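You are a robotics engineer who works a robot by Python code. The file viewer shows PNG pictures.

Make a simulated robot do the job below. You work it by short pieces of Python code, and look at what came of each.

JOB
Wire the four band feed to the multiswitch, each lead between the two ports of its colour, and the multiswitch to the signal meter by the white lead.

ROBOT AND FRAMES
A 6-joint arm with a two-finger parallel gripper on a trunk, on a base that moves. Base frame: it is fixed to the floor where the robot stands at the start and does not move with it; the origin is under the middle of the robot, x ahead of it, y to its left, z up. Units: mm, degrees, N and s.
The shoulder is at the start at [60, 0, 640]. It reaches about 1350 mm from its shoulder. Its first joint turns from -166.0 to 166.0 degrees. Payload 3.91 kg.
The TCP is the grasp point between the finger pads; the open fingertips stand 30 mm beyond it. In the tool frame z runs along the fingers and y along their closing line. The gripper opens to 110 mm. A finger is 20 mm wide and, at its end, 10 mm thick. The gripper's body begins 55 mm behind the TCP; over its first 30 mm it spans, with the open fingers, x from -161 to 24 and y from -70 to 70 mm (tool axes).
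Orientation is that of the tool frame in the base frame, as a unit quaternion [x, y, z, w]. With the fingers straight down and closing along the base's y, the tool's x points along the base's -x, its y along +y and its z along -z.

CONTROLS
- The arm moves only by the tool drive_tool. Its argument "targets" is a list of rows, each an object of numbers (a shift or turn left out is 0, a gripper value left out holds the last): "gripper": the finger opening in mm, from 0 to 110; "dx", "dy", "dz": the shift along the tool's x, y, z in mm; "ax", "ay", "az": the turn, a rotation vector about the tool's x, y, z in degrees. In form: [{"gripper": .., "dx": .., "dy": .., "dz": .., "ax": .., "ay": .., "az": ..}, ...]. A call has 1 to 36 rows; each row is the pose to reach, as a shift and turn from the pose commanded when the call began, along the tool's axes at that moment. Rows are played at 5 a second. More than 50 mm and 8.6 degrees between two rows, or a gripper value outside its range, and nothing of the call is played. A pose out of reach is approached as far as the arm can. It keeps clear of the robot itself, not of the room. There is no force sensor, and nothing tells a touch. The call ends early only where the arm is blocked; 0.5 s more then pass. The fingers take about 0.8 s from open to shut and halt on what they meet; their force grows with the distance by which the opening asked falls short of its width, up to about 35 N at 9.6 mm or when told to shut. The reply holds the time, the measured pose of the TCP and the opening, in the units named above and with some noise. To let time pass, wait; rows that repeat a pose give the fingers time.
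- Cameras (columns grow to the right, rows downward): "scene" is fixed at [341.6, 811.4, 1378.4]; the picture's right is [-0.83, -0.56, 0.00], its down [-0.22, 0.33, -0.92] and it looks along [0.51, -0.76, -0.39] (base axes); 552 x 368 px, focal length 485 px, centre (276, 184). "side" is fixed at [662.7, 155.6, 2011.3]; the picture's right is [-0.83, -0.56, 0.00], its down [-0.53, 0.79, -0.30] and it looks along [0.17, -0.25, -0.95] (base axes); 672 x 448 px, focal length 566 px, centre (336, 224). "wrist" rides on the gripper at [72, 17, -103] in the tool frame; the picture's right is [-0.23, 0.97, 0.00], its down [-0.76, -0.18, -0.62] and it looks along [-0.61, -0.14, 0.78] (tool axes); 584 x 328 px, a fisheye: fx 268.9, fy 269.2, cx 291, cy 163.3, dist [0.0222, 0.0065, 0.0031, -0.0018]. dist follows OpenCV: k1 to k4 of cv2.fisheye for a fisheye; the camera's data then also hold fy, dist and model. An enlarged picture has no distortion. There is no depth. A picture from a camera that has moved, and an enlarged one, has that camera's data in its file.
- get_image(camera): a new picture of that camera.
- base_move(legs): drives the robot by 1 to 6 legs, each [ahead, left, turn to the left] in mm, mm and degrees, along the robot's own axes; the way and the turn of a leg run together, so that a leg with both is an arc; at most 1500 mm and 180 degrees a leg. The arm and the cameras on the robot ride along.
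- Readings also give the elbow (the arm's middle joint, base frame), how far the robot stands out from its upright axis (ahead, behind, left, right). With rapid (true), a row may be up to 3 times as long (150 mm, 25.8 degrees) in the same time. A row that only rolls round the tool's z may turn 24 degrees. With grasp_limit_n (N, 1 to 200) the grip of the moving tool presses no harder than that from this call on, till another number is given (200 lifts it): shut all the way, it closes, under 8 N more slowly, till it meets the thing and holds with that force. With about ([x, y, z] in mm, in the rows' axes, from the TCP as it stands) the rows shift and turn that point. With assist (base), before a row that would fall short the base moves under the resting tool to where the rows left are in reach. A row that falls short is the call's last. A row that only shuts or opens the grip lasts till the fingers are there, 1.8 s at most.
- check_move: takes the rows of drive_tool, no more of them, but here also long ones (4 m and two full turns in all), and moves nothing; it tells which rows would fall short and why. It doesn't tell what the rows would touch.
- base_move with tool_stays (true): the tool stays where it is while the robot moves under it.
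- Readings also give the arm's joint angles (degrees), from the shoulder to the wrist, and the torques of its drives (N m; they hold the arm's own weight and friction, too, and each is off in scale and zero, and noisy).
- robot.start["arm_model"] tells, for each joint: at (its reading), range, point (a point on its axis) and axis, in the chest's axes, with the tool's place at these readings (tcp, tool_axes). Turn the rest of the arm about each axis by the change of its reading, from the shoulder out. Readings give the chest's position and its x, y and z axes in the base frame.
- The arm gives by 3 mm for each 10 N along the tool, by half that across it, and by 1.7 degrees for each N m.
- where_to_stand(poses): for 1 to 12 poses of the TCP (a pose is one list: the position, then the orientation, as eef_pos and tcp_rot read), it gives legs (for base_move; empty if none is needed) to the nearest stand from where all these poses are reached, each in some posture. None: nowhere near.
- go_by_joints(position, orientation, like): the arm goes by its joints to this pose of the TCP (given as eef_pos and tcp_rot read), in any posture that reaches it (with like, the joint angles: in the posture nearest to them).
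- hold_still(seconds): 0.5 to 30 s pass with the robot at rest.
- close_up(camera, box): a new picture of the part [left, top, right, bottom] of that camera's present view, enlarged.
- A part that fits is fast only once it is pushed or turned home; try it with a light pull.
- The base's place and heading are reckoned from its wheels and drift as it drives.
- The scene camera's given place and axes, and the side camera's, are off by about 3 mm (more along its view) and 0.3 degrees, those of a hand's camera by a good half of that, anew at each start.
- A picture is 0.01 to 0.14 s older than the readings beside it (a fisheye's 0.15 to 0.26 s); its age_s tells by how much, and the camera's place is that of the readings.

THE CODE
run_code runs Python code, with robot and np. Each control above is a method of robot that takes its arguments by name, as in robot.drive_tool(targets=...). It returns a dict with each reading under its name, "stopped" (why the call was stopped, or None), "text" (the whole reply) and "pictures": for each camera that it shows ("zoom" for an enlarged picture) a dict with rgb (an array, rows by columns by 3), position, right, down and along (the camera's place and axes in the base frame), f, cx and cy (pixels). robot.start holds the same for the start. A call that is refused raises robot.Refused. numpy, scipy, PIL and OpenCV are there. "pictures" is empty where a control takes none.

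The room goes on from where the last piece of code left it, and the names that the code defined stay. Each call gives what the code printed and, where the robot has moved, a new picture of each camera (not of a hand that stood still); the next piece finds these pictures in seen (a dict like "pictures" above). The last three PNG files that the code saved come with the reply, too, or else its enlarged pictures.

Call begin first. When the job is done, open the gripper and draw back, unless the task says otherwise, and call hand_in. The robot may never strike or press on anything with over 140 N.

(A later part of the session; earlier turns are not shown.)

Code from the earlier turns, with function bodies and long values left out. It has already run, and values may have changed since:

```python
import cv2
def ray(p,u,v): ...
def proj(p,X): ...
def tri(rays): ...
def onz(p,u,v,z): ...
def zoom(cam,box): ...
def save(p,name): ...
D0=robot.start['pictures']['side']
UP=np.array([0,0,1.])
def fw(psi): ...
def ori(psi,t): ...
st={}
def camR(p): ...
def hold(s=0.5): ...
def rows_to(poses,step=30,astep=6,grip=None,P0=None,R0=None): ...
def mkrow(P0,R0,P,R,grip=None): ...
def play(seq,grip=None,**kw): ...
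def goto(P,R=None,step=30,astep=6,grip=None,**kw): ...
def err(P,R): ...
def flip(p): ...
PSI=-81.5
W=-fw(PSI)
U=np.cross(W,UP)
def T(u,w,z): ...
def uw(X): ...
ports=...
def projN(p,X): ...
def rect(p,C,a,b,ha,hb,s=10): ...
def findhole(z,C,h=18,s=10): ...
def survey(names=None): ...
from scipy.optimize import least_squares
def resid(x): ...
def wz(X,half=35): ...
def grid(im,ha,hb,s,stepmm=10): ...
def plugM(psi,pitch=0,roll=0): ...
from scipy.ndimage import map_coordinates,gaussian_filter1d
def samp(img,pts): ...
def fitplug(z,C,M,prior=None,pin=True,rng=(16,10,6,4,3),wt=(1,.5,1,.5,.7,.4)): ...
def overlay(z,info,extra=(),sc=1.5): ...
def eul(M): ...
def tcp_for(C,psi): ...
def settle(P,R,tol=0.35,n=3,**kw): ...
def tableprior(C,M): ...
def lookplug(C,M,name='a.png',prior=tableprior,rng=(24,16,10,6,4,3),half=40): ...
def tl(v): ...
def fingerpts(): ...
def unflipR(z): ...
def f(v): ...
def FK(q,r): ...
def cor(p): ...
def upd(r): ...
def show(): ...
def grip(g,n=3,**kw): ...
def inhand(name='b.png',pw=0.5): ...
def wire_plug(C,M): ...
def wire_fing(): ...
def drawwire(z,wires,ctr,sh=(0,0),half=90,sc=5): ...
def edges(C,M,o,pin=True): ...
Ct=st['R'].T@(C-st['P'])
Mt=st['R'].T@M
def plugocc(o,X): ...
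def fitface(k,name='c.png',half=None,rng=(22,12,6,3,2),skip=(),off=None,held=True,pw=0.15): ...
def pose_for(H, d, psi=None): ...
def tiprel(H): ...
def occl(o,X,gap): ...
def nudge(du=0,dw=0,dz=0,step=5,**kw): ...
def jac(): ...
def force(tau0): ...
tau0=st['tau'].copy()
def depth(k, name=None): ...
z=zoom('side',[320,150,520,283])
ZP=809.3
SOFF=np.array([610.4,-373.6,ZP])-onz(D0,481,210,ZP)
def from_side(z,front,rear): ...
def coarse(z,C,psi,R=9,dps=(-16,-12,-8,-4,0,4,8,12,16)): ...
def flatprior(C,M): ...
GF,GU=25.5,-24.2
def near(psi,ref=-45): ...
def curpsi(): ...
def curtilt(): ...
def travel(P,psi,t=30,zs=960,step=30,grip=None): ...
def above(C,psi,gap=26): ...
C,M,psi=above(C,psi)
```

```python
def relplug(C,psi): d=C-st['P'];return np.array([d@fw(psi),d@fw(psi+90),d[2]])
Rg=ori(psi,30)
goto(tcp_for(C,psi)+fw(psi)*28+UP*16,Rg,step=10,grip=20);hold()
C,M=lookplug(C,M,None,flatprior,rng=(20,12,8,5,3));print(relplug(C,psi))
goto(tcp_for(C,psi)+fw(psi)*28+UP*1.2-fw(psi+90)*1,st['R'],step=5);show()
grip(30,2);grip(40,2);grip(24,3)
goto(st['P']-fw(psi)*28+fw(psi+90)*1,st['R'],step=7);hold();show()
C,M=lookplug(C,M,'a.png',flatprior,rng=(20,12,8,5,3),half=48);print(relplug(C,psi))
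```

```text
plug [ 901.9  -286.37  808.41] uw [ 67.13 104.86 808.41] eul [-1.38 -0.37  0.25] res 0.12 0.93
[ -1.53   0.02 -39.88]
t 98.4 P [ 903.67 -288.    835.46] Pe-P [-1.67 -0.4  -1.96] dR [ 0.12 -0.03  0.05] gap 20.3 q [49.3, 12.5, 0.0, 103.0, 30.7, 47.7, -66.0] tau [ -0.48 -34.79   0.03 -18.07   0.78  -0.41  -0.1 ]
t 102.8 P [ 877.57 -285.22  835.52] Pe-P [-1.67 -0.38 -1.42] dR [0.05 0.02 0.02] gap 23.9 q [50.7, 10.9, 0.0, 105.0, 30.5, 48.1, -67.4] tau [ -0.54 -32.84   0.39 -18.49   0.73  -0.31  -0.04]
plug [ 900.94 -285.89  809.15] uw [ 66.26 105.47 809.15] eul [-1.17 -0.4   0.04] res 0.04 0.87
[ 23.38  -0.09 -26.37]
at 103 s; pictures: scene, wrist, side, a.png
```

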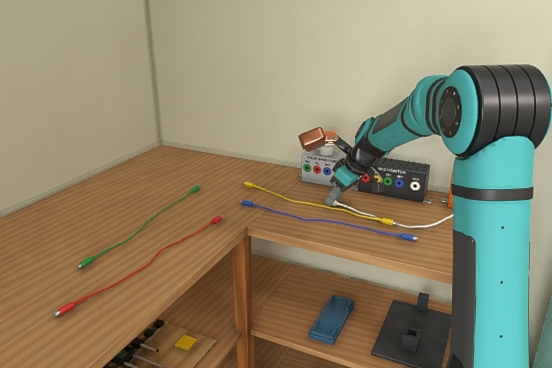

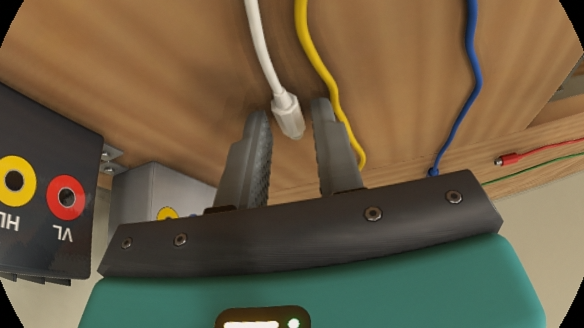

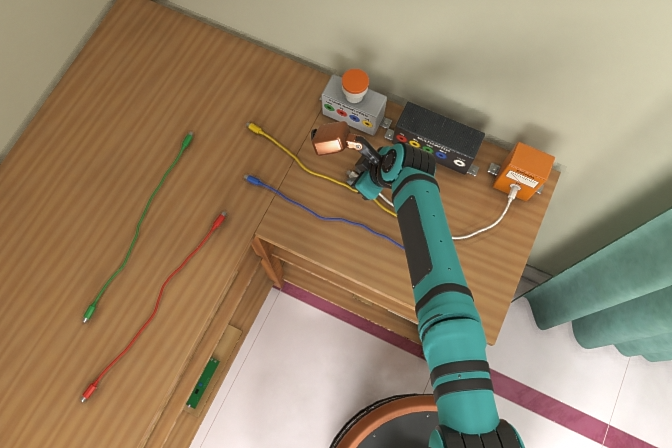

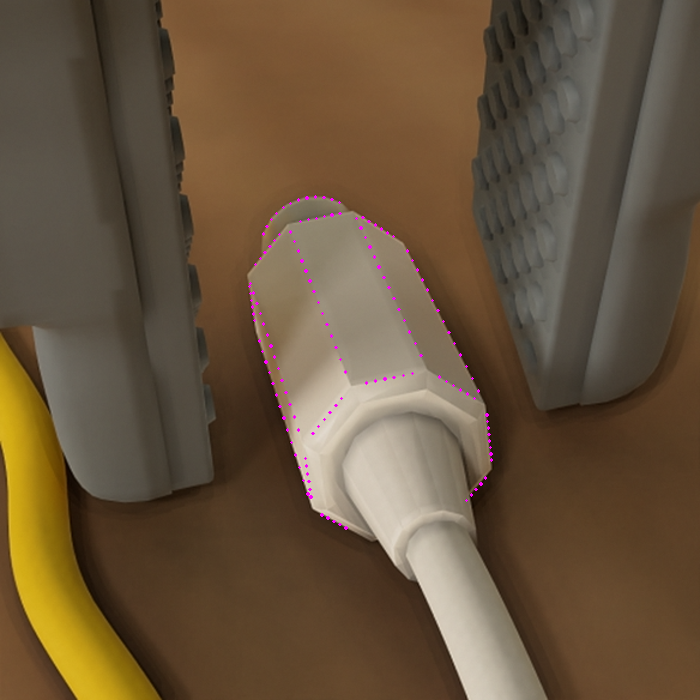

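```python
def closein(C,M,psi):
    global Ct,Mt
    for i in range(3):
        e=relplug(C,psi)-[GF,0,GU-0.5]
        if abs(e[0])<1.0 and abs(e[1])<1.2 and abs(e[2])<0.7: break
        goto(st['P']+fw(psi)*e[0]+fw(psi+90)*e[1]+UP*e[2]*0.85,st['R'],step=4)
        C,M=lookplug(C,M,None,flatprior,rng=(14,8,5,3));print('rel',relplug(C,psi))
    Ct=st['R'].T@(C-st['P']);Ct[1]=0;Mt=st['R'].T@plugM(psi)
    grip(16,2);grip(0,3)
    goto(st['P']+UP*20,st['R'],step=7);goto(st['P']+UP*35,st['R'],step=12);hold();show()
    return rehand()
def rehand(name='b.png',pw=0.3):
    global Ct,Mt
    C,M=inhand(name,pw);Ct=st['R'].T@(C-st['P']);Mt=st['R'].T@M
    print('rel',relplug(C,curpsi()))
    return C,M
C,M=closein(C,M,psi)
def carry(pts,step=14):
    play(rows_to([(T(u,w,z)-ori(ps,30)@Ct,ori(ps,30)) for u,w,z,ps in pts],step=step,astep=4))
carry([(30,100,880,-25),(-40,80,885,-55)]);hold()
```

```text
plug [ 901.93 -286.66  807.55] uw [ 67.12 104.57 807.55] eul [-1.44 -0.49  0.09] res 0.49 0.72
rel [ 28.61   0.09 -25.68]
plug [ 902.31 -286.7   807.5 ] uw [ 67.5  104.47 807.5 ] eul [-1.17 -0.41  0.02] res 0.08 0.89
rel [ 25.24   0.09 -25.15]
t 108.1 P [ 876.36 -285.64  889.26] Pe-P [-1.56 -0.46 -1.86] dR [ 0.11  0.15 -0.05] gap 12.6 q [50.9, 9.1, 0.0, 101.6, 29.1, 52.5, -64.6] tau [ -0.67 -31.77   0.31 -18.9    0.84  -0.41  -0.11]
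plug [ 900.42 -286.18  865.08] uw [ 65.7  105.27 865.08] eul [-1.34 -0.13 -0.38] res 0.06 0.87
in tool [-8.65  0.11 32.99] turn [-0.44  0.73  0.05]
rel [ 24.06   0.09 -24.17]
at 112 s; pictures: scene, wrist, side, b.png
```

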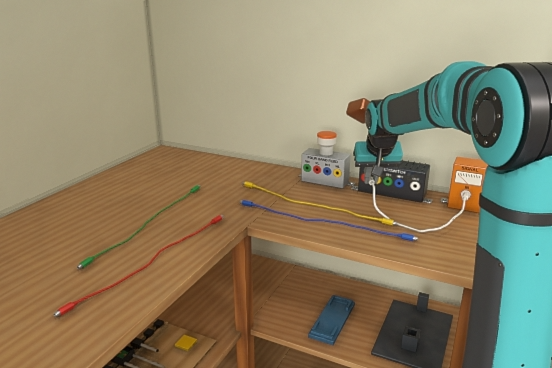

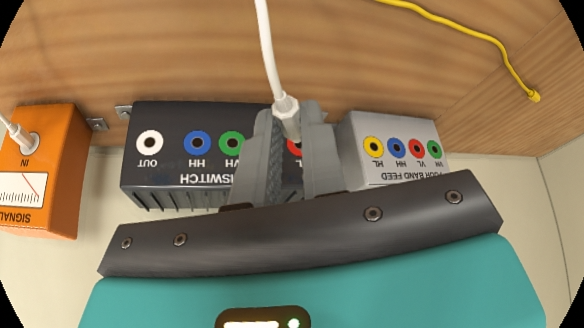

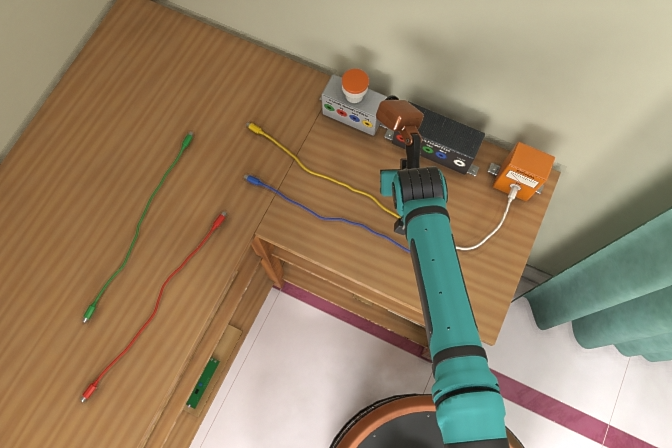

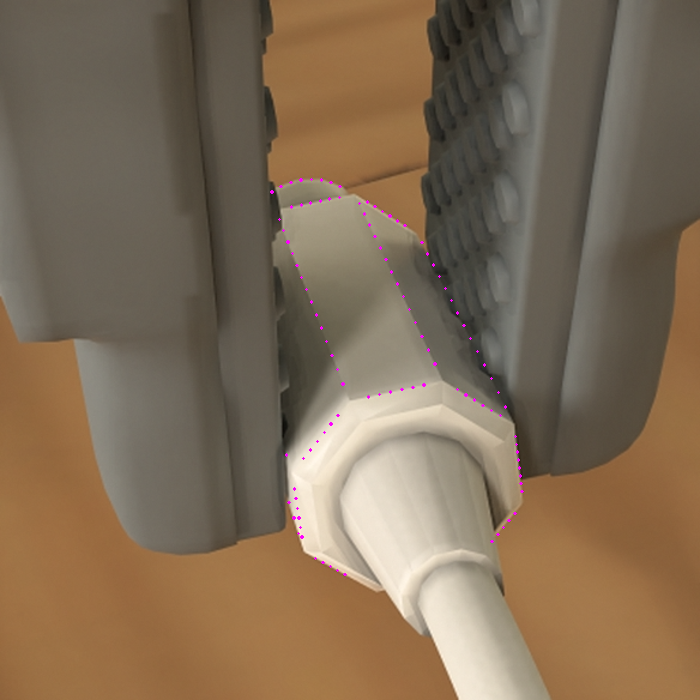

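```python
def standoff(k,d=30,skip=()):
    P1,R1=pose_for(ports[k],d)
    play(rows_to([(P1+W*10+UP*12,R1),(P1,R1)],step=12,astep=4));hold();show()
    rehand(None)
    H,v=fitface(k,'a.png',pw=0.005,skip=skip,rng=(26,16,10,6,3,2));t=tiprel(H);print('tip',t,'eul',eul(st['R']@Mt))
    return H,v,t
def lineup(k,v,t,d,skip=(),name='c.png'):
    nudge(-t[0],d-t[1],-t[2],step=5);hold()
    H,v=fitface(k,name,pw=0.02,off=v,skip=skip,rng=(16,10,6,3,2));t=tiprel(H);print('tip',t,'eul',eul(st['R']@Mt))
    return H,v,t
carry([(-110,65,880,-75)])
H,v,t=standoff('mW')
H,v,t=lineup('mW',v,t,8)
```

```text
t 115.7 P [ 700.87 -364.04  871.96] Pe-P [-1.37  0.14 -1.46] dR [-0.07 -0.03  0.13] gap 12.6 q [56.2, 3.5, 0.0, 110.3, -18.8, 40.0, 36.4] tau [ -0.42 -26.81   0.46 -18.55  -0.04  -0.71  -0.11]
plug [ 704.54 -387.77  847.61] uw [-143.04   33.74  847.61] eul [-81.16  -0.22  -0.31] res 0.08 0.92
in tool [-8.66  0.16 33.09] turn [ 0.06 -0.15  0.27]
rel [ 24.01   0.15 -24.35]
face mW off uwz [-2.31  2.58  0.08] n 107 res 0.5 in 0.87 hole/outer [ 0.34 -0.61]
tip [ 4.33 27.96 -1.93] eul [-81.16  -0.22  -0.31]
face mW off uwz [-2.34  2.3   1.16] n 82 res 0.21 in 0.9 hole/outer [ 0.3  -0.18]
tip [0.39 6.7  0.68] eul [-81.11  -0.17  -0.44]
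at 118 s; pictures: scene, wrist, side, a.png, c.png
```

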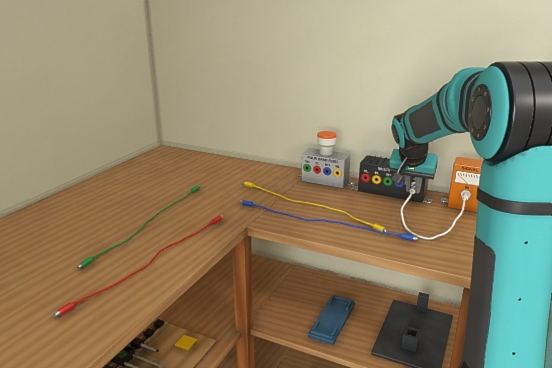

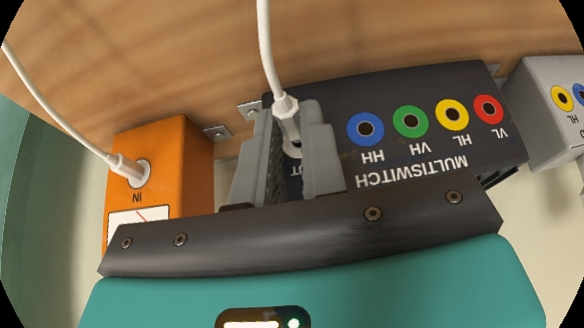

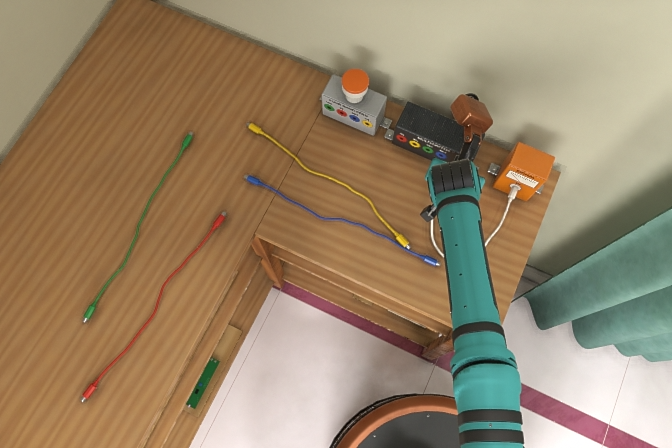

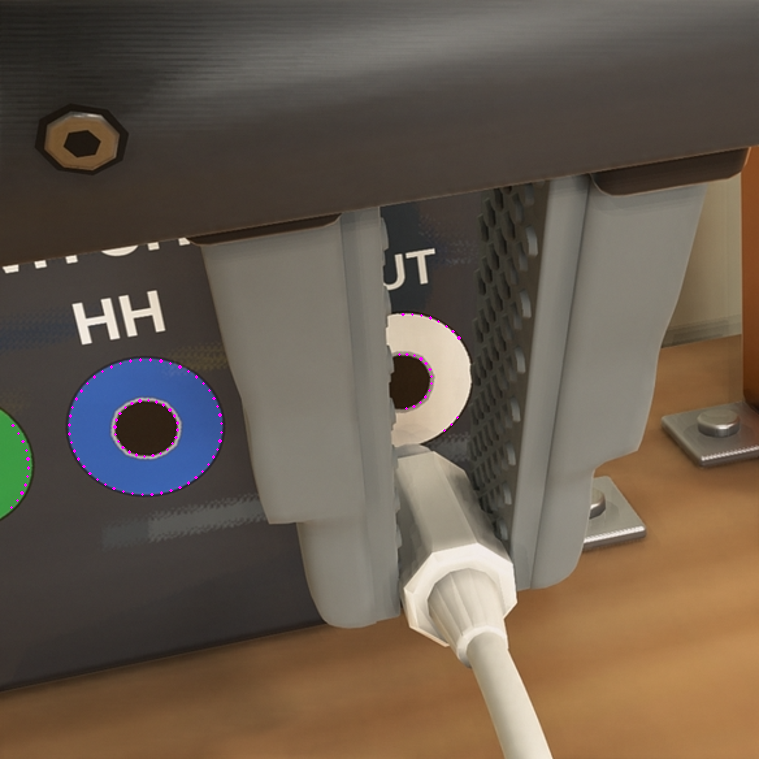

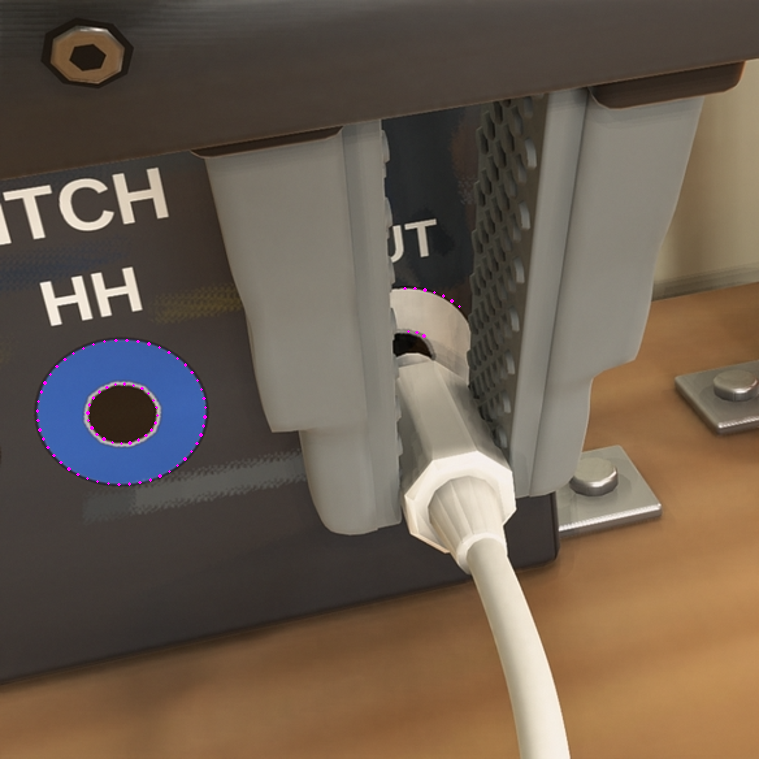

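```python
RAD={'m':[5.12,12.5],'f':[5.12,12.5],'s':[5.15,12.35]}
def fitface(k,name='c.png',half=None,rng=(22,12,6,3,2),skip=(),off=None,held=True,pw=0.15,free=True):
    ks=[j for j in ports if j[0]==k[0] and j not in skip]
    p=robot.get_image(camera='wrist')['pictures']['wrist'];cs=np.array([proj(p,ports[j]) for j in ks])
    zs_=[wz(ports[j],40) for j in ks];o=zs_[0]['position']
    imgs=[cv2.GaussianBlur(z['rgb'].astype(np.float32),(0,0),0.8) for z in zs_]
    x=np.zeros(5);x[:3]=0 if off is None else off;r0=np.array(RAD[k[0]])
    a=np.concatenate([np.linspace(0,2*np.pi,24,endpoint=False),np.linspace(0,2*np.pi,48,endpoint=False)]);ty0=np.array([0]*24+[1]*48)
    E0=np.cos(a)[:,None]*U+np.sin(a)[:,None]*UP
    for kk in rng:
        dat=[]
        for j,z,img in zip(ks,zs_,imgs):
            X=ports[j]+x[:3]+E0*(r0+x[3:])[ty0][:,None];uv=projN(z,X)
            ok=~occl(o,X,st['gap']-1.0)&(uv>6).all(1)&(uv<578).all(1)
            if held: ok&=~plugocc(o,X)
            if not ok.any(): continue
            X,E,ty,uv=X[ok],E0[ok],ty0[ok],uv[ok]
            t=projN(z,X+.1*np.cross(W,E))-uv;t/=np.linalg.norm(t,axis=1)[:,None];n=np.stack([-t[:,1],t[:,0]],1)
            n*=np.sign(((projN(z,X+.1*E)-uv)*n).sum(1))[:,None]
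            k2=kk*1.3;ss=np.arange(-k2-2,k2+2.1,.25)
            pr=samp(img,uv[:,None]+n[:,None]*ss[None,:,None]).max(2)
            g=gaussian_filter1d(pr,2,axis=1,order=1)*4*(1-2*ty)[:,None]
            i=(np.clip(g,0,None)*np.exp(-.5*(ss/(1.5*k2))**2)).argmax(1);gm=g[np.arange(len(i)),i]
            dat.append((j,z,E,ty,uv+n*ss[i][:,None],n,np.clip(gm/15,0,1)))
        def errs(x): return np.concatenate([((projN(z,ports[j]+x[:3]+E*(r0+x[3:])[ty][:,None])-tg)*n).sum(1) for j,z,E,ty,tg,n,w in dat])
        w=np.concatenate([d[-1] for d in dat]);sc=max(.6,kk/3)
        def f(x):
            e=errs(x);return np.concatenate([np.sign(e)*sc*np.sqrt(np.log1p((e/sc)**2))*w,[x[:3]@W*pw*max(1,kk/2)],x[3:]*(3 if free and kk<8 else 100)])
        x=least_squares(f,x).x
    e=errs(x);v=x[:3]
    print('face',k,'off uwz',np.array([v@U,v@W,v[2]]),'rad',r0+x[3:],'n',len(e),'res',np.round(np.median(abs(e)),2),'in',np.round(np.mean(abs(e)<1.2),2))
    if name:
        z=zs_[ks.index(k)];X=ports[k]+v+E0*(r0+x[3:])[ty0][:,None]
        save(overlay(z,dict(uv=projN(z,X)),sc=1.1),name)
    return ports[k]+v,v
H,v=fitface('mW',pw=0.005,off=v,rng=(10,6,3,2,2));t=tiprel(H);print(t)
```

```text
face mW off uwz [-1.72 -1.32 -0.67] rad [ 5.16 12.66] n 297 res 0.4 in 0.83
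[-0.23 10.32  2.5 ]
at 118 s; pictures: c.png
```

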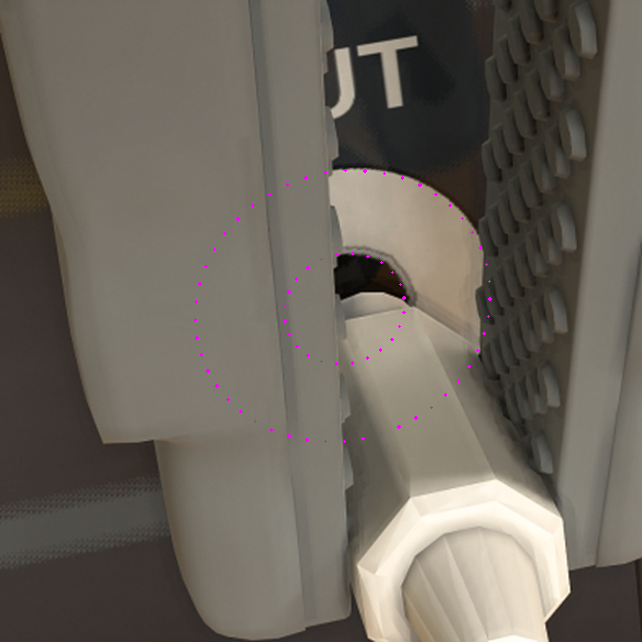

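```python
RAD={'m':[5.16,12.64],'f':[5.16,12.64],'s':[5.15,12.35]}
def fitface(k,name='c.png',half=None,rng=(22,12,6,3,2),skip=(),off=None,held=True,pw=0.15,free=True):
    ks=[j for j in ports if j[0]==k[0] and j not in skip]
    zs_=[wz(ports[j],40) for j in ks];o=zs_[0]['position']
    imgs=[cv2.GaussianBlur(z['rgb'].astype(np.float32),(0,0),0.8) for z in zs_]
    x=np.zeros(7);x[:3]=0 if off is None else off;r0=np.array(RAD[k[0]])
    a=np.concatenate([np.linspace(0,2*np.pi,24,endpoint=False),np.linspace(0,2*np.pi,48,endpoint=False)]);ty0=np.array([0]*24+[1]*48)
    E0=np.cos(a)[:,None]*U+np.sin(a)[:,None]*UP
    def pts(x,j,E,ty):
        Y=ports[j]-ports[k]+E*(r0+x[3:5])[ty][:,None]
        return ports[k]+x[:3]+Y+np.cross(np.radians(x[5]*UP+x[6]*W),Y)
    for kk in rng:
        dat=[]
        for j,z,img in zip(ks,zs_,imgs):
            X=pts(x,j,E0,ty0);uv=projN(z,X)
            ok=~occl(o,X,st['gap']-1.0)&(uv>6).all(1)&(uv<578).all(1)
            if held: ok&=~plugocc(o,X)
            if not ok.any(): continue
            X,E,ty,uv=X[ok],E0[ok],ty0[ok],uv[ok]
            t=projN(z,X+.1*np.cross(W,E))-uv;t/=np.linalg.norm(t,axis=1)[:,None];n=np.stack([-t[:,1],t[:,0]],1)
            n*=np.sign(((projN(z,X+.1*E)-uv)*n).sum(1))[:,None]
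            k2=kk*1.3;ss=np.arange(-k2-2,k2+2.1,.25)
            pr=samp(img,uv[:,None]+n[:,None]*ss[None,:,None]).max(2)
            g=gaussian_filter1d(pr,2,axis=1,order=1)*4*(1-2*ty)[:,None]
            i=(np.clip(g,0,None)*np.exp(-.5*(ss/(1.5*k2))**2)).argmax(1);gm=g[np.arange(len(i)),i]
            dat.append((j,z,E,ty,uv+n*ss[i][:,None],n,np.clip(gm/15,0,1)))
        def errs(x): return np.concatenate([((projN(z,pts(x,j,E,ty))-tg)*n).sum(1) for j,z,E,ty,tg,n,w in dat])
        w=np.concatenate([d[-1] for d in dat]);sc=max(.6,kk/3)
        def f(x):
            e=errs(x);return np.concatenate([np.sign(e)*sc*np.sqrt(np.log1p((e/sc)**2))*w,[x[:3]@W*pw*max(1,kk/2)],x[3:5]*(8 if free and kk<8 else 100),x[5:]*(2 if kk<12 else 50)])
        x=least_squares(f,x).x
    e=errs(x);v=x[:3]
    print('face',k,'off uwz',np.array([v@U,v@W,v[2]]),'rad',r0+x[3:5],'rot',x[5:],'n',len(e),'res',np.round(np.median(abs(e)),2),'in',np.round(np.mean(abs(e)<1.2),2))
    if name:
        z=zs_[ks.index(k)];save(overlay(z,dict(uv=projN(z,pts(x,k,E0,ty0))),sc=1.1),name)
    return ports[k]+v,v
H,v=fitface('mW',None,pw=0.005,off=v,rng=(10,6,3,2,2));t=tiprel(H);print(t)
H,v,t=lineup('mW',v,t,3)
```

```text
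face mW off uwz [-1.87 -0.2  -0.08] rad [ 5.14 12.63] rot [-0.46  0.25] n 297 res 0.34 in 0.88
[-0.08  9.19  1.91]
face mW off uwz [-2.28 -0.42  0.51] rad [ 5.13 12.64] rot [-0.38  0.22] n 297 res 0.35 in 0.87
tip [-0.79  4.22  0.25] eul [-81.09  -0.08  -0.39]
at 119 s; pictures: scene, wrist, side, c.png
```

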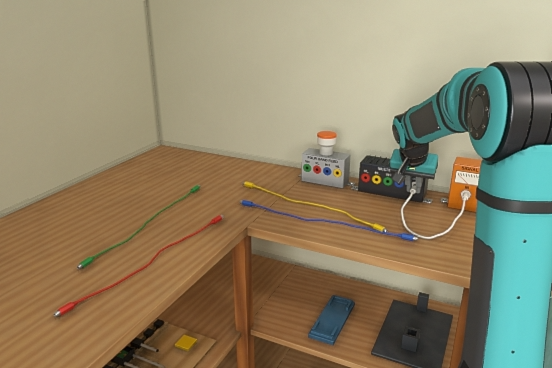

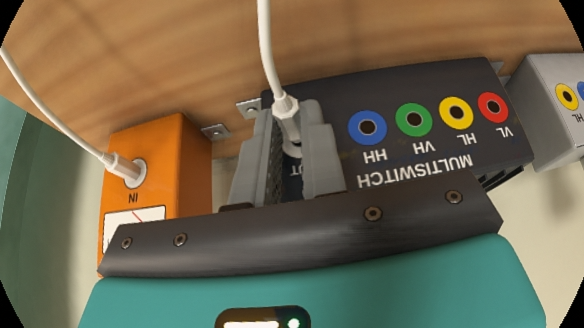

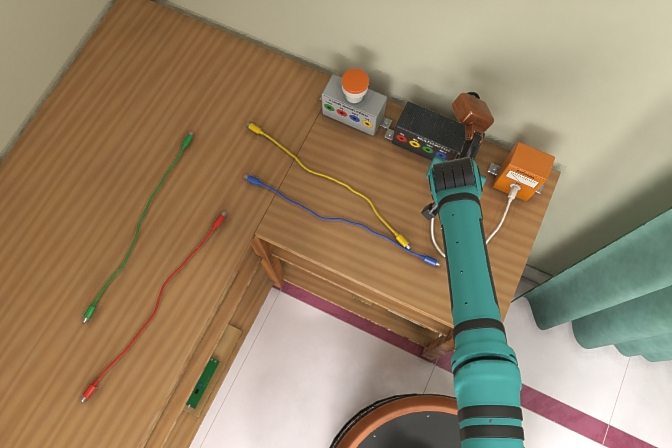

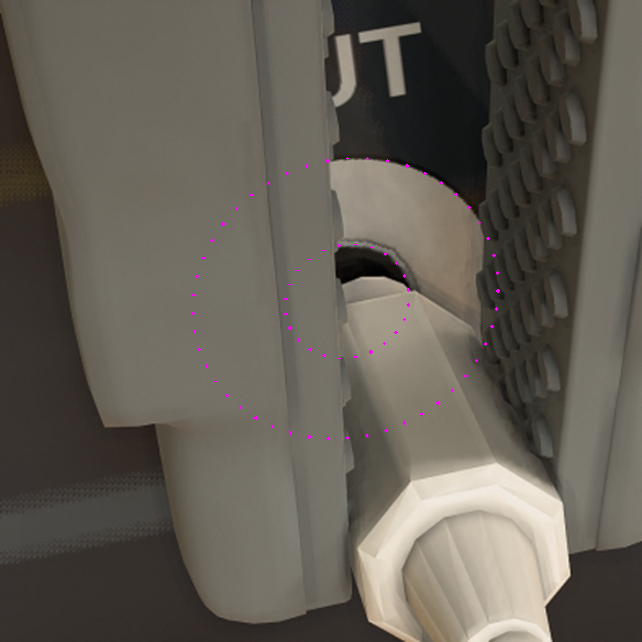

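```python
def depth(k,name=None):
    C=st['P']+st['R']@Ct;M=st['R']@Mt;z=wz(C,32);img=cv2.GaussianBlur(z['rgb'].astype(np.float32),(0,0),0.8)
    a=np.radians(np.linspace(82,118,12));ds=np.arange(-3,13,.05);sc=[];RO=RAD[k[0]][1]
    E=np.cos(a)[:,None]*U+np.sin(a)[:,None]*UP
    for d in ds:
        Hc=C+M[:,0]*(10-d)
        b=lambda r: samp(img,projN(z,Hc+E*r)).max(1)
        sc.append(np.median(np.minimum(b(RO-.3),b(RO-2))-b(RO+.22)))
    d=ds[np.argmax(gaussian_filter1d(np.array(sc),2))]
    if name: save(overlay(z,dict(uv=projN(z,C+M[:,0]*(10-d)+E*RO)),sc=1.1),name)
    return round(float(d),2)
def push(k,t,fmax=19):
    global tau0
    tau0=st['tau'].copy()
    nudge(-t[0]*.7,-t[1]-1,-t[2]*.7,step=2.5);print('d',depth(k),force(tau0),uw(st['Pe']))
    for i in range(9):
        nudge(0,-2,0);F=force(tau0);d=depth(k);print('d',d,F,uw(st['Pe']))
        if F[1]<-fmax or (d<5 and F[1]<-14): break
    rehand(None,0.2);d=depth(k,'c.png');print('depth',d);return d
def pulltest(k):
    tot=0
    for d in (4,2,1,1,1,1,1):
        nudge(0,d,0);tot+=d;F=force(tau0);dd=depth(k);print('pull',tot,dd,F,uw(st['Pe']))
        if F[1]>1.5 or dd<8.0: break
    nudge(0,-5,0);print('re',depth(k),force(tau0));nudge(0,2,0)
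    return dd
d=push('mW',t)
if d>8.3: pulltest('mW')
```

```text
d 1.25 [-0.35 -3.81 -3.78] [-148.48   26.74  872.3 ]
d 2.1 [ 0.34 -5.15 -3.62] [-148.39   26.63  872.3 ]
d 4.0 [ 1.13 -8.67  0.05] [-147.15   24.82  870.6 ]
d 6.6 [ 1.77 -8.1   0.21] [-148.13   21.63  872.6 ]
d 8.15 [ 2.21 -7.87  2.07] [-147.37   19.29  872.2 ]
d 9.2 [  3.53 -12.2    0.84] [-147.28   19.18  872.2 ]
d 9.25 [  2.98 -16.09   0.64] [-147.18   19.17  872.2 ]
d 9.25 [  2.97 -22.62   0.92] [-147.21   18.97  872.4 ]
plug [ 707.19 -426.26  849.44] uw [-146.11   -4.72  849.44] eul [-81.57  -1.29  -0.54] res 0.03 0.91
in tool [-8.57  0.1  32.97] turn [ 0.04  0.07 -0.25]
rel [ 23.46   0.   -24.71]
depth 9.3
pull 4 9.45 [  2.87 -14.85   2.42] [-147.21   18.97  872.4 ]
pull 6 9.45 [ 1.19 -7.87  0.44] [-147.28   19.18  872.2 ]
pull 7 9.3 [ 2.05 -5.32  0.4 ] [-147.28   19.18  872.1 ]
pull 8 9.3 [ 1.2  -1.94  0.14] [-147.27   19.28  872.  ]
pull 9 9.25 [-0.07  1.5  -1.14] [-147.34   19.49  871.9 ]
re 9.1 [  2.02 -12.1    2.09]
at 125 s; pictures: scene, wrist, side, c.png
```

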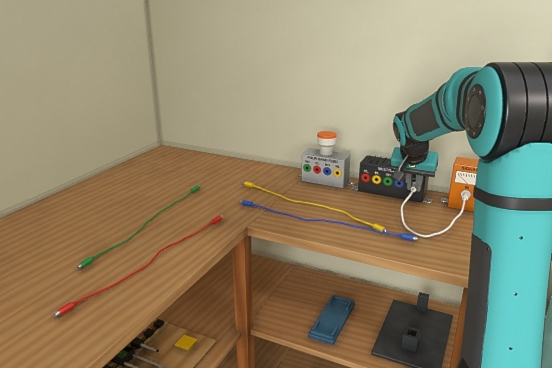

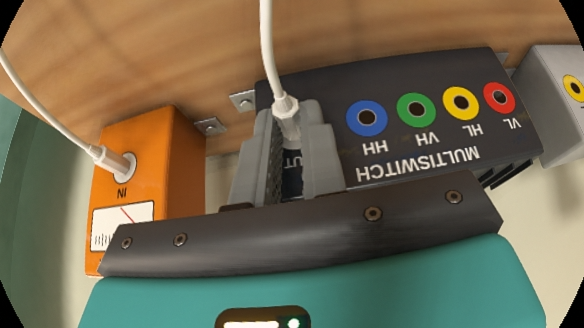

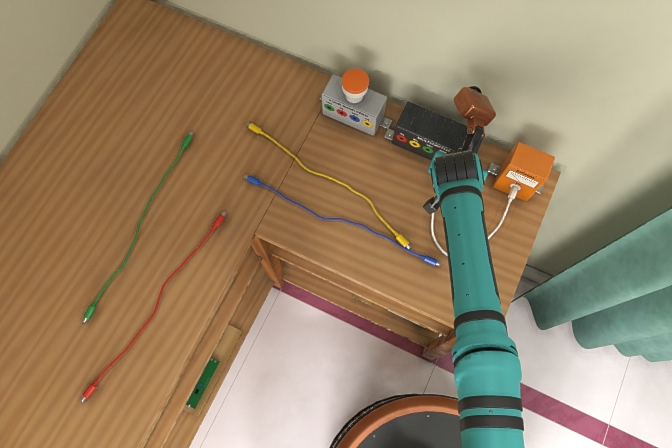

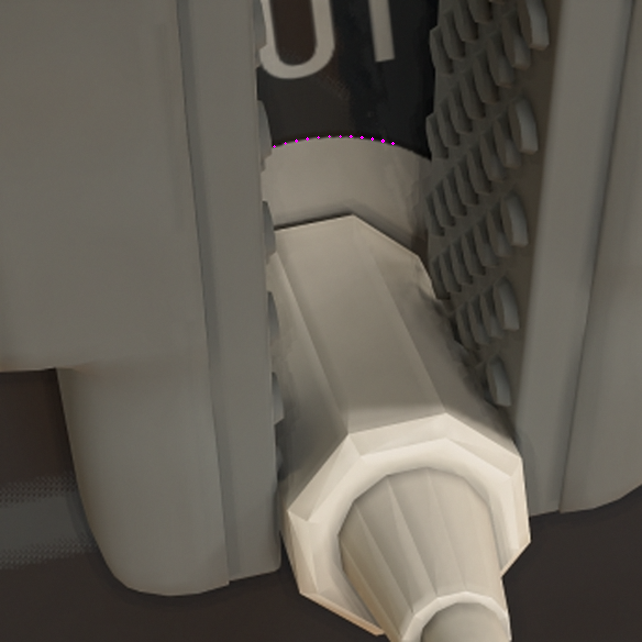

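```python
def release():
    grip(22,4)
    goto(st['P']+UP*30+W*10,st['R'],step=8);goto(st['P']+UP*50+W*40,st['R'])
release()
travel(T(-250,170,1020),PSI,zs=1020);hold()
z=zoom('side',[310,150,490,270]);save(z,'a.png');zside=z
z=zoom('scene',[340,150,490,250]);save(z,'b.png')
```

```text
at 132 s; pictures: scene, wrist, side, a.png, b.png
```

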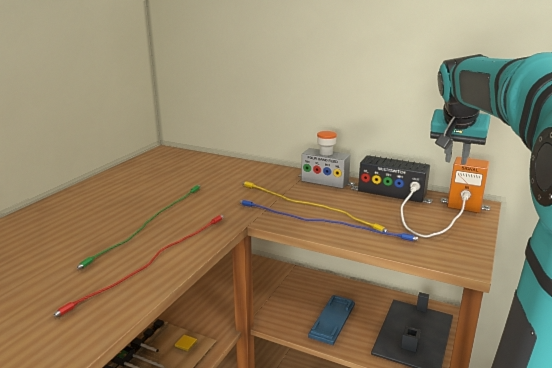

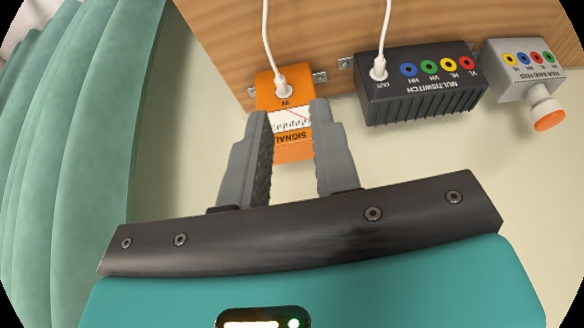

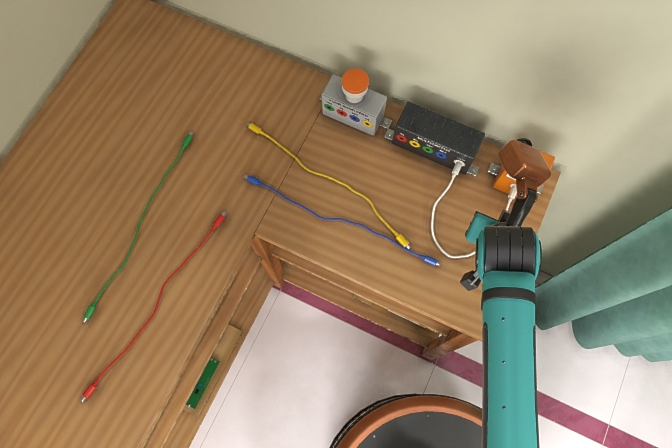

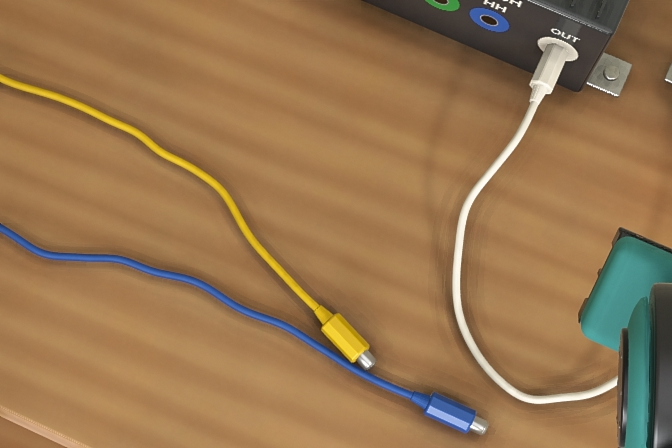

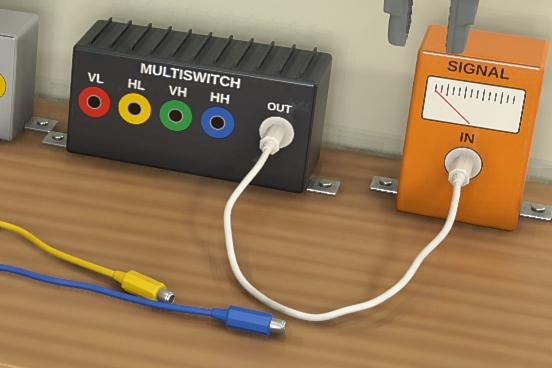

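```python
SOFF=SOFF+np.array([0.5,-2,0])
Cy,psiy=from_side(zside,(361,353),(330,321));print(uw(Cy),psiy)
C,psi=from_side(zside,(472,421),(428,405));print(uw(C),psi)
C,M,psi=above(C,psi,gap=24)
```

```text
[-115.09  204.86  809.3 ] 165.8674926000139
[-189.5  214.9  809.3] -166.88024260470434
t 137.4 P [ 668.87 -203.17  873.33] Pe-P [-0.67  0.27 -2.43] dR [-0.18 -0.07  0.02] gap 23.7 q [44.9, 2.2, 0.0, 111.6, -25.4, 83.4, 127.8] tau [ -0.48 -24.61   0.   -17.62  -0.37   0.31  -0.12]
plug [ 634.26 -214.59  808.98] uw [-186.95  215.41  808.98] eul [-172.18   -0.58   -1.71] res 0.48 0.95
at 137 s; pictures: scene, wrist, side, a.png, b.png
```

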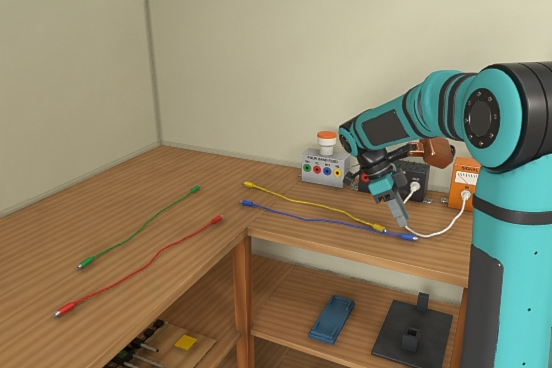

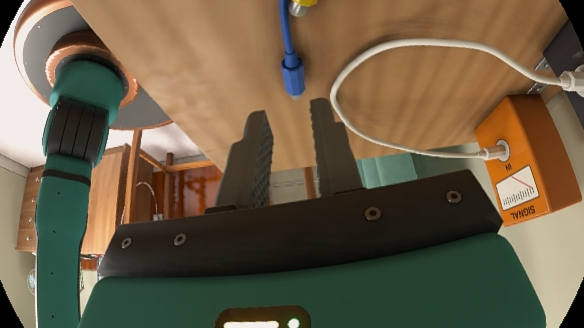

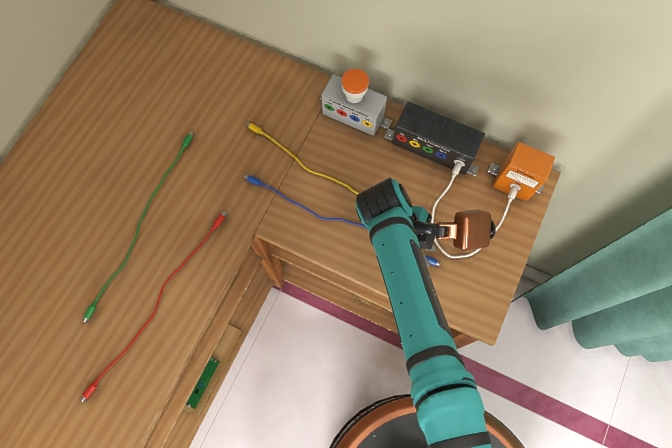

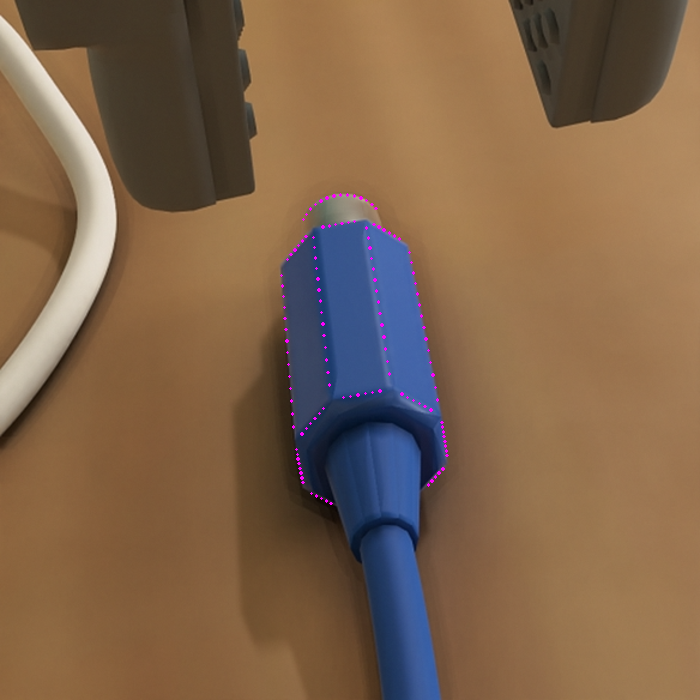

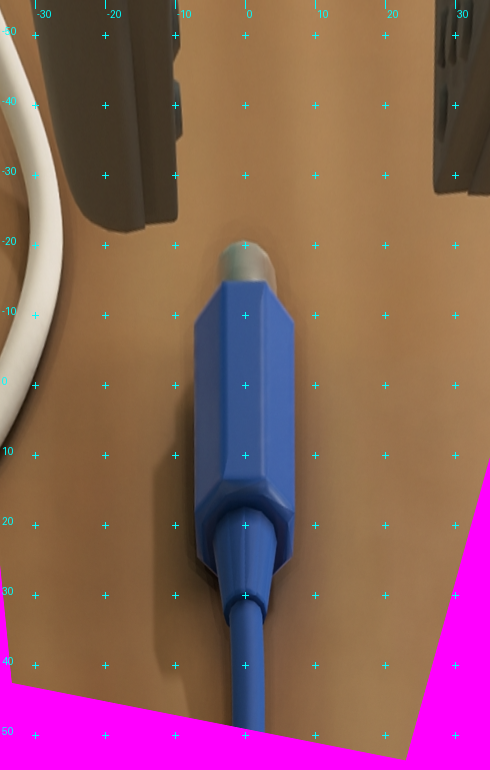

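```python
def descend(C,M,psi):
    Rg=ori(psi,30)
    goto(tcp_for(C,psi)+UP*14,Rg,step=10);hold()
    C,M=lookplug(C,M,None,flatprior,rng=(22,14,8,5,3));print('rel',relplug(C,psi))
    goto(tcp_for(C,psi)+UP*2.5,st['R'],step=5);hold()
    C,M=lookplug(C,M,'a.png',flatprior,rng=(22,14,8,5,3));print('rel',relplug(C,psi))
    return C,M
C,M=descend(C,M,psi)
zg=st['P'][2]
grip(16,2);grip(0,3);show()
P0=st['P'].copy()
play(rows_to([(P0+UP*8,st['R']),(P0+UP*8+W*55+U*8,ori(psi-6,30)),(P0+W*55+U*8,ori(psi-6,30))],step=8));show()
grip(24,3);goto(st['P']+UP*50,st['R'],step=12)
travel(T(-250,170,1000),-170,zs=1000);hold()
zside=zoom('side',[310,170,490,290]);save(zside,'a.png')
```

```text
plug [ 635.31 -213.19  808.96] uw [-185.71  216.64  808.96] eul [-172.06   -0.43    0.03] res 0.12 0.89
rel [ 23.81  -1.76 -35.75]
plug [ 634.25 -214.46  807.12] uw [-186.95  215.54  807.12] eul [-172.08   -0.32    0.  ] res 0.33 0.93
rel [ 26.36  -0.34 -27.74]
t 142.1 P [ 659.63 -210.02  836.34] Pe-P [-0.13 -0.88 -0.34] dR [-0.19 -0.12  0.01] gap 12.1 q [46.6, 4.2, 0.0, 113.5, -24.5, 81.1, 132.7] tau [ -0.55 -25.71   0.64 -16.94  -0.39   0.38  -0.03]
t 144.3 P [ 658.53 -158.    836.29] Pe-P [-0.13  1.4  -3.99] dR [-0.17 -0.14 -0.11] gap 12.1 q [43.6, 1.3, 0.0, 116.8, -21.3, 83.6, 140.7] tau [ -0.68 -22.6    0.43 -16.68  -0.27   0.46  -0.01]
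at 150 s; pictures: scene, wrist, side, a.png
```

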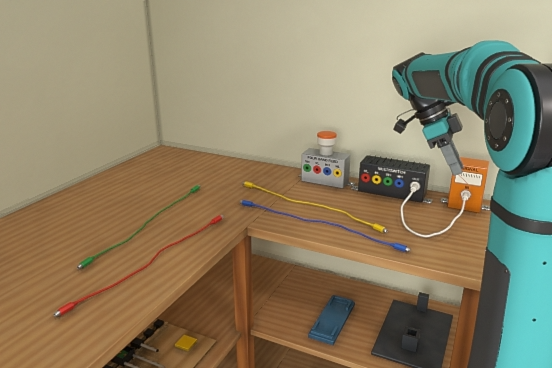

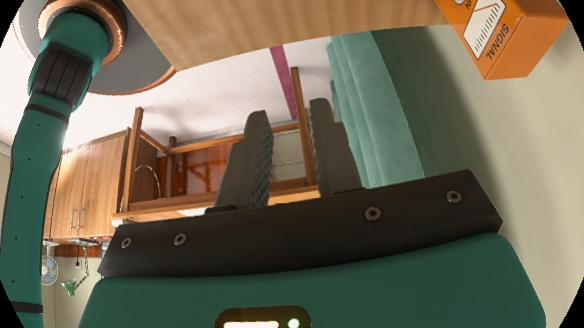

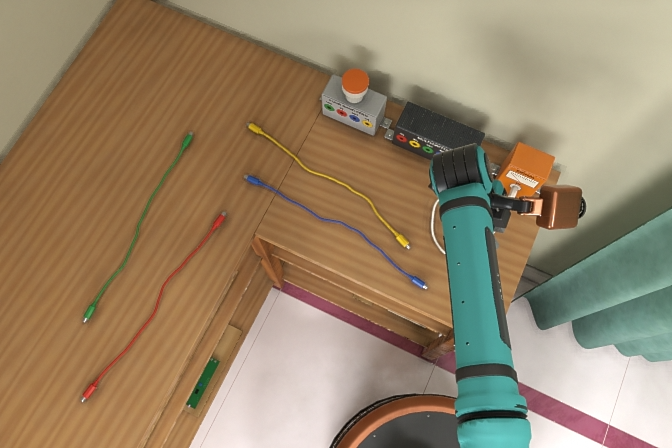

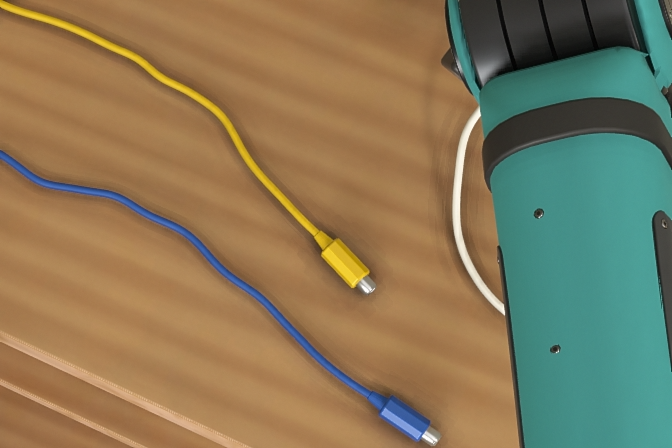

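```python
C,psi=from_side(zside,(361,278),(330,246));print(uw(C),psi)
C,M,psi=above(C,psi,gap=26)
C,M=descend(C,M,psi)
C,M=closein(C,M,psi)
```

```text
[-115.02  204.69  809.3 ] 165.86618789035072
t 153.6 P [ 742.08 -225.63  872.51] Pe-P [ 1.62 -0.07 -2.11] dR [-0.17 -0.15  0.08] gap 25.8 q [44.6, 11.4, 0.0, 100.3, -14.9, 93.7, 151.0] tau [ -0.46 -32.68   0.46 -17.82  -0.17   0.54  -0.08]
plug [ 709.26 -216.    809.92] uw [-112.99  202.93  809.92] eul [164.57  -1.71  -3.45] res 0.54 0.81
plug [ 711.34 -215.37  808.79] uw [-110.84  203.24  808.79] eul [164.34  -1.96  -5.39] res 0.72 0.78
rel [ 24.9   -0.66 -35.8 ]
plug [ 710.21 -214.71  809.2 ] uw [-111.85  204.06  809.2 ] eul [164.45  -1.27  -4.52] res 0.74 0.88
rel [ 26.91   0.01 -28.26]
plug [ 710.18 -214.16  808.93] uw [-111.8   204.61  808.93] eul [164.39  -1.19  -5.31] res 0.63 0.84
rel [ 26.51  -0.78 -25.78]
plug [ 709.74 -214.14  808.3 ] uw [-112.24  204.7   808.3 ] eul [164.53  -0.97  -4.4 ] res 0.69 0.88
rel [ 25.73  -0.45 -25.  ]
t 161.9 P [ 732.85 -221.07  888.1 ] Pe-P [-0.15 -1.13 -1.5 ] dR [-0.14 -0.13 -0.03] gap 12.4 q [45.2, 10.4, 0.0, 100.0, -14.9, 95.7, 151.9] tau [ -0.51 -32.06   0.17 -17.77  -0.18   0.53  -0.07]
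plug [ 707.42 -214.32  863.26] uw [-114.56  204.86  863.26] eul [164.68  -0.5   -0.14] res 0.21 0.87
in tool [-10.19   0.15  34.71] turn [-0.07  0.74  0.01]
rel [ 26.31   0.24 -24.83]
at 162 s; pictures: scene, wrist, side, a.png, b.png
```

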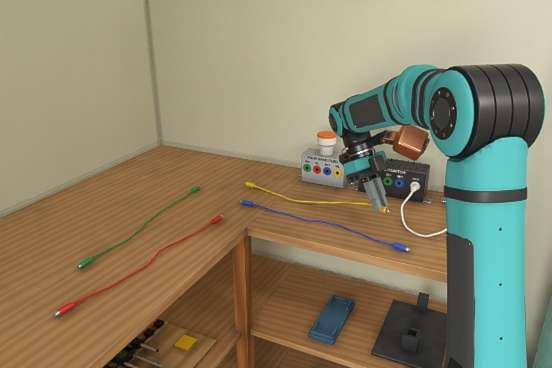

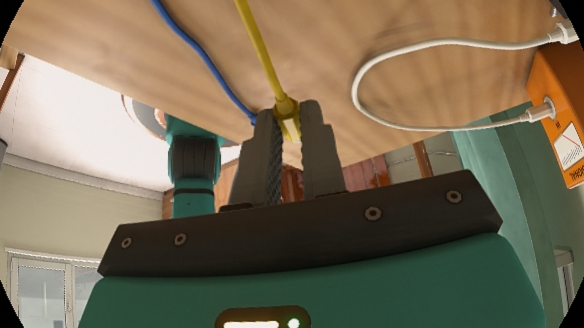

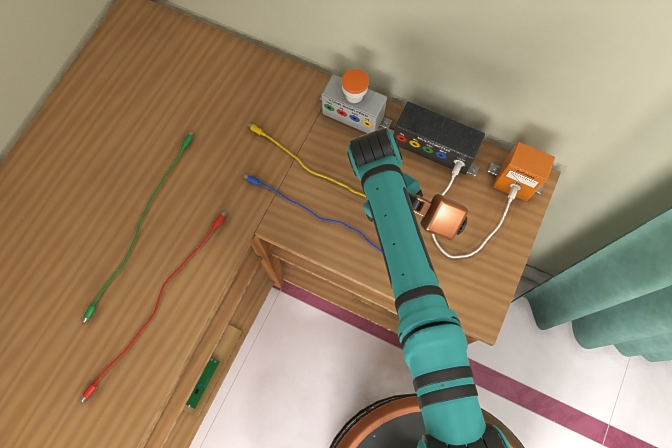

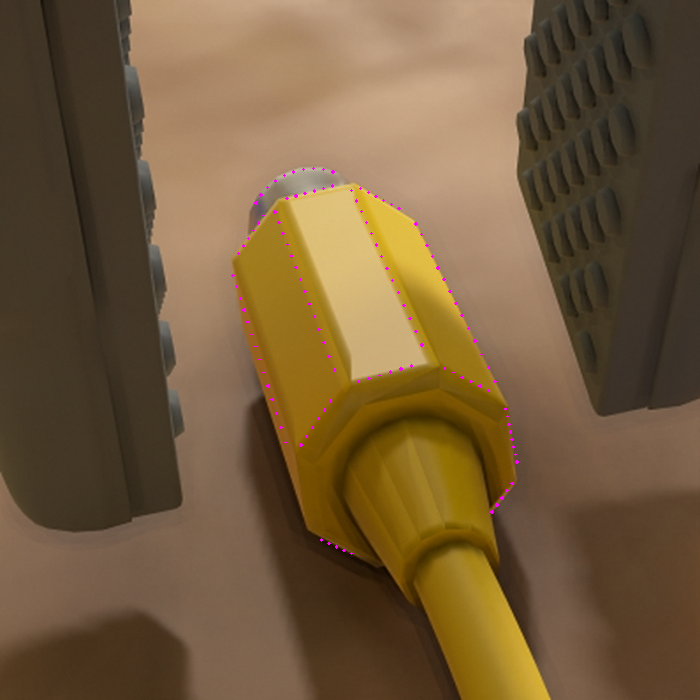

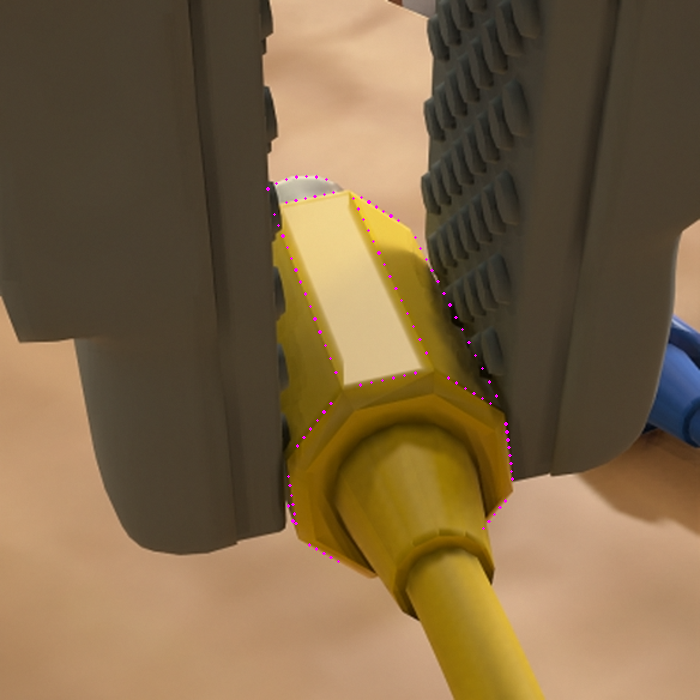

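```python
def standoff(k,d=30,skip=()):
    P1,R1=pose_for(ports[k],d)
    play(rows_to([(P1+W*10+UP*12,R1),(P1,R1)],step=12,astep=4));hold();show()
    rehand('b.png')
    H,v=fitface(k,None,pw=0.005,skip=skip,rng=(26,16,10,6,3,2));t=tiprel(H);print('tip',t,'eul',eul(st['R']@Mt))
    return H,v,t
def lineup(k,v,t,d,skip=(),name='c.png'):
    nudge(-t[0],d-t[1],-t[2],step=5);hold()
    H,v=fitface(k,name,pw=0.01,off=v,skip=skip,rng=(16,10,6,3,2));t=tiprel(H);print('tip',t,'eul',eul(st['R']@Mt))
    return H,v,t
carry([(-100,150,885,-165),(-70,100,885,-125),(-42,65,880,-90)])
sk=('mW',)
H,v,t=standoff('mY',skip=sk)
H,v,t=lineup('mY',v,t,9,sk,None)
H,v,t=lineup('mY',v,t,3.5,sk)
```

```text
t 169.6 P [ 807.82 -342.84  874.6 ] Pe-P [-3.02  0.44 -2.5 ] dR [-0.03 -0.05  0.06] gap 12.4 q [47.2, 7.6, 0.0, 105.3, -24.2, 43.2, 48.3] tau [ -0.66 -30.21   0.58 -19.13  -0.17  -0.6   -0.07]
plug [ 811.69 -369.39  849.77] uw [-34.35  36.08 849.77] eul [-82.1    0.34  -0.35] res 0.08 0.95
in tool [-10.38  -0.06  35.06] turn [-0.14 -0.4  -0.48]
rel [ 26.84  -0.   -24.83]
face mY off uwz [-1.09 -0.26 -0.21] rad [ 5.16 12.61] rot [-0.33  0.09] n 123 res 0.15 in 0.93
tip [ 3.63 33.14  0.19] eul [-82.1    0.34  -0.35]
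face mY off uwz [-1.82 -0.62 -1.07] rad [ 5.15 12.63] rot [-0.54  0.28] n 139 res 0.27 in 0.9
tip [-0.19  8.58 -0.72] eul [-82.13   0.34  -0.46]
face mY off uwz [-2.36 -0.42 -0.31] rad [ 5.15 12.63] rot [-0.55  0.2 ] n 149 res 0.31 in 0.89
tip [-0.31  3.29 -0.11] eul [-81.66   0.33  -0.41]
at 173 s; pictures: scene, wrist, side, b.png, c.png
```

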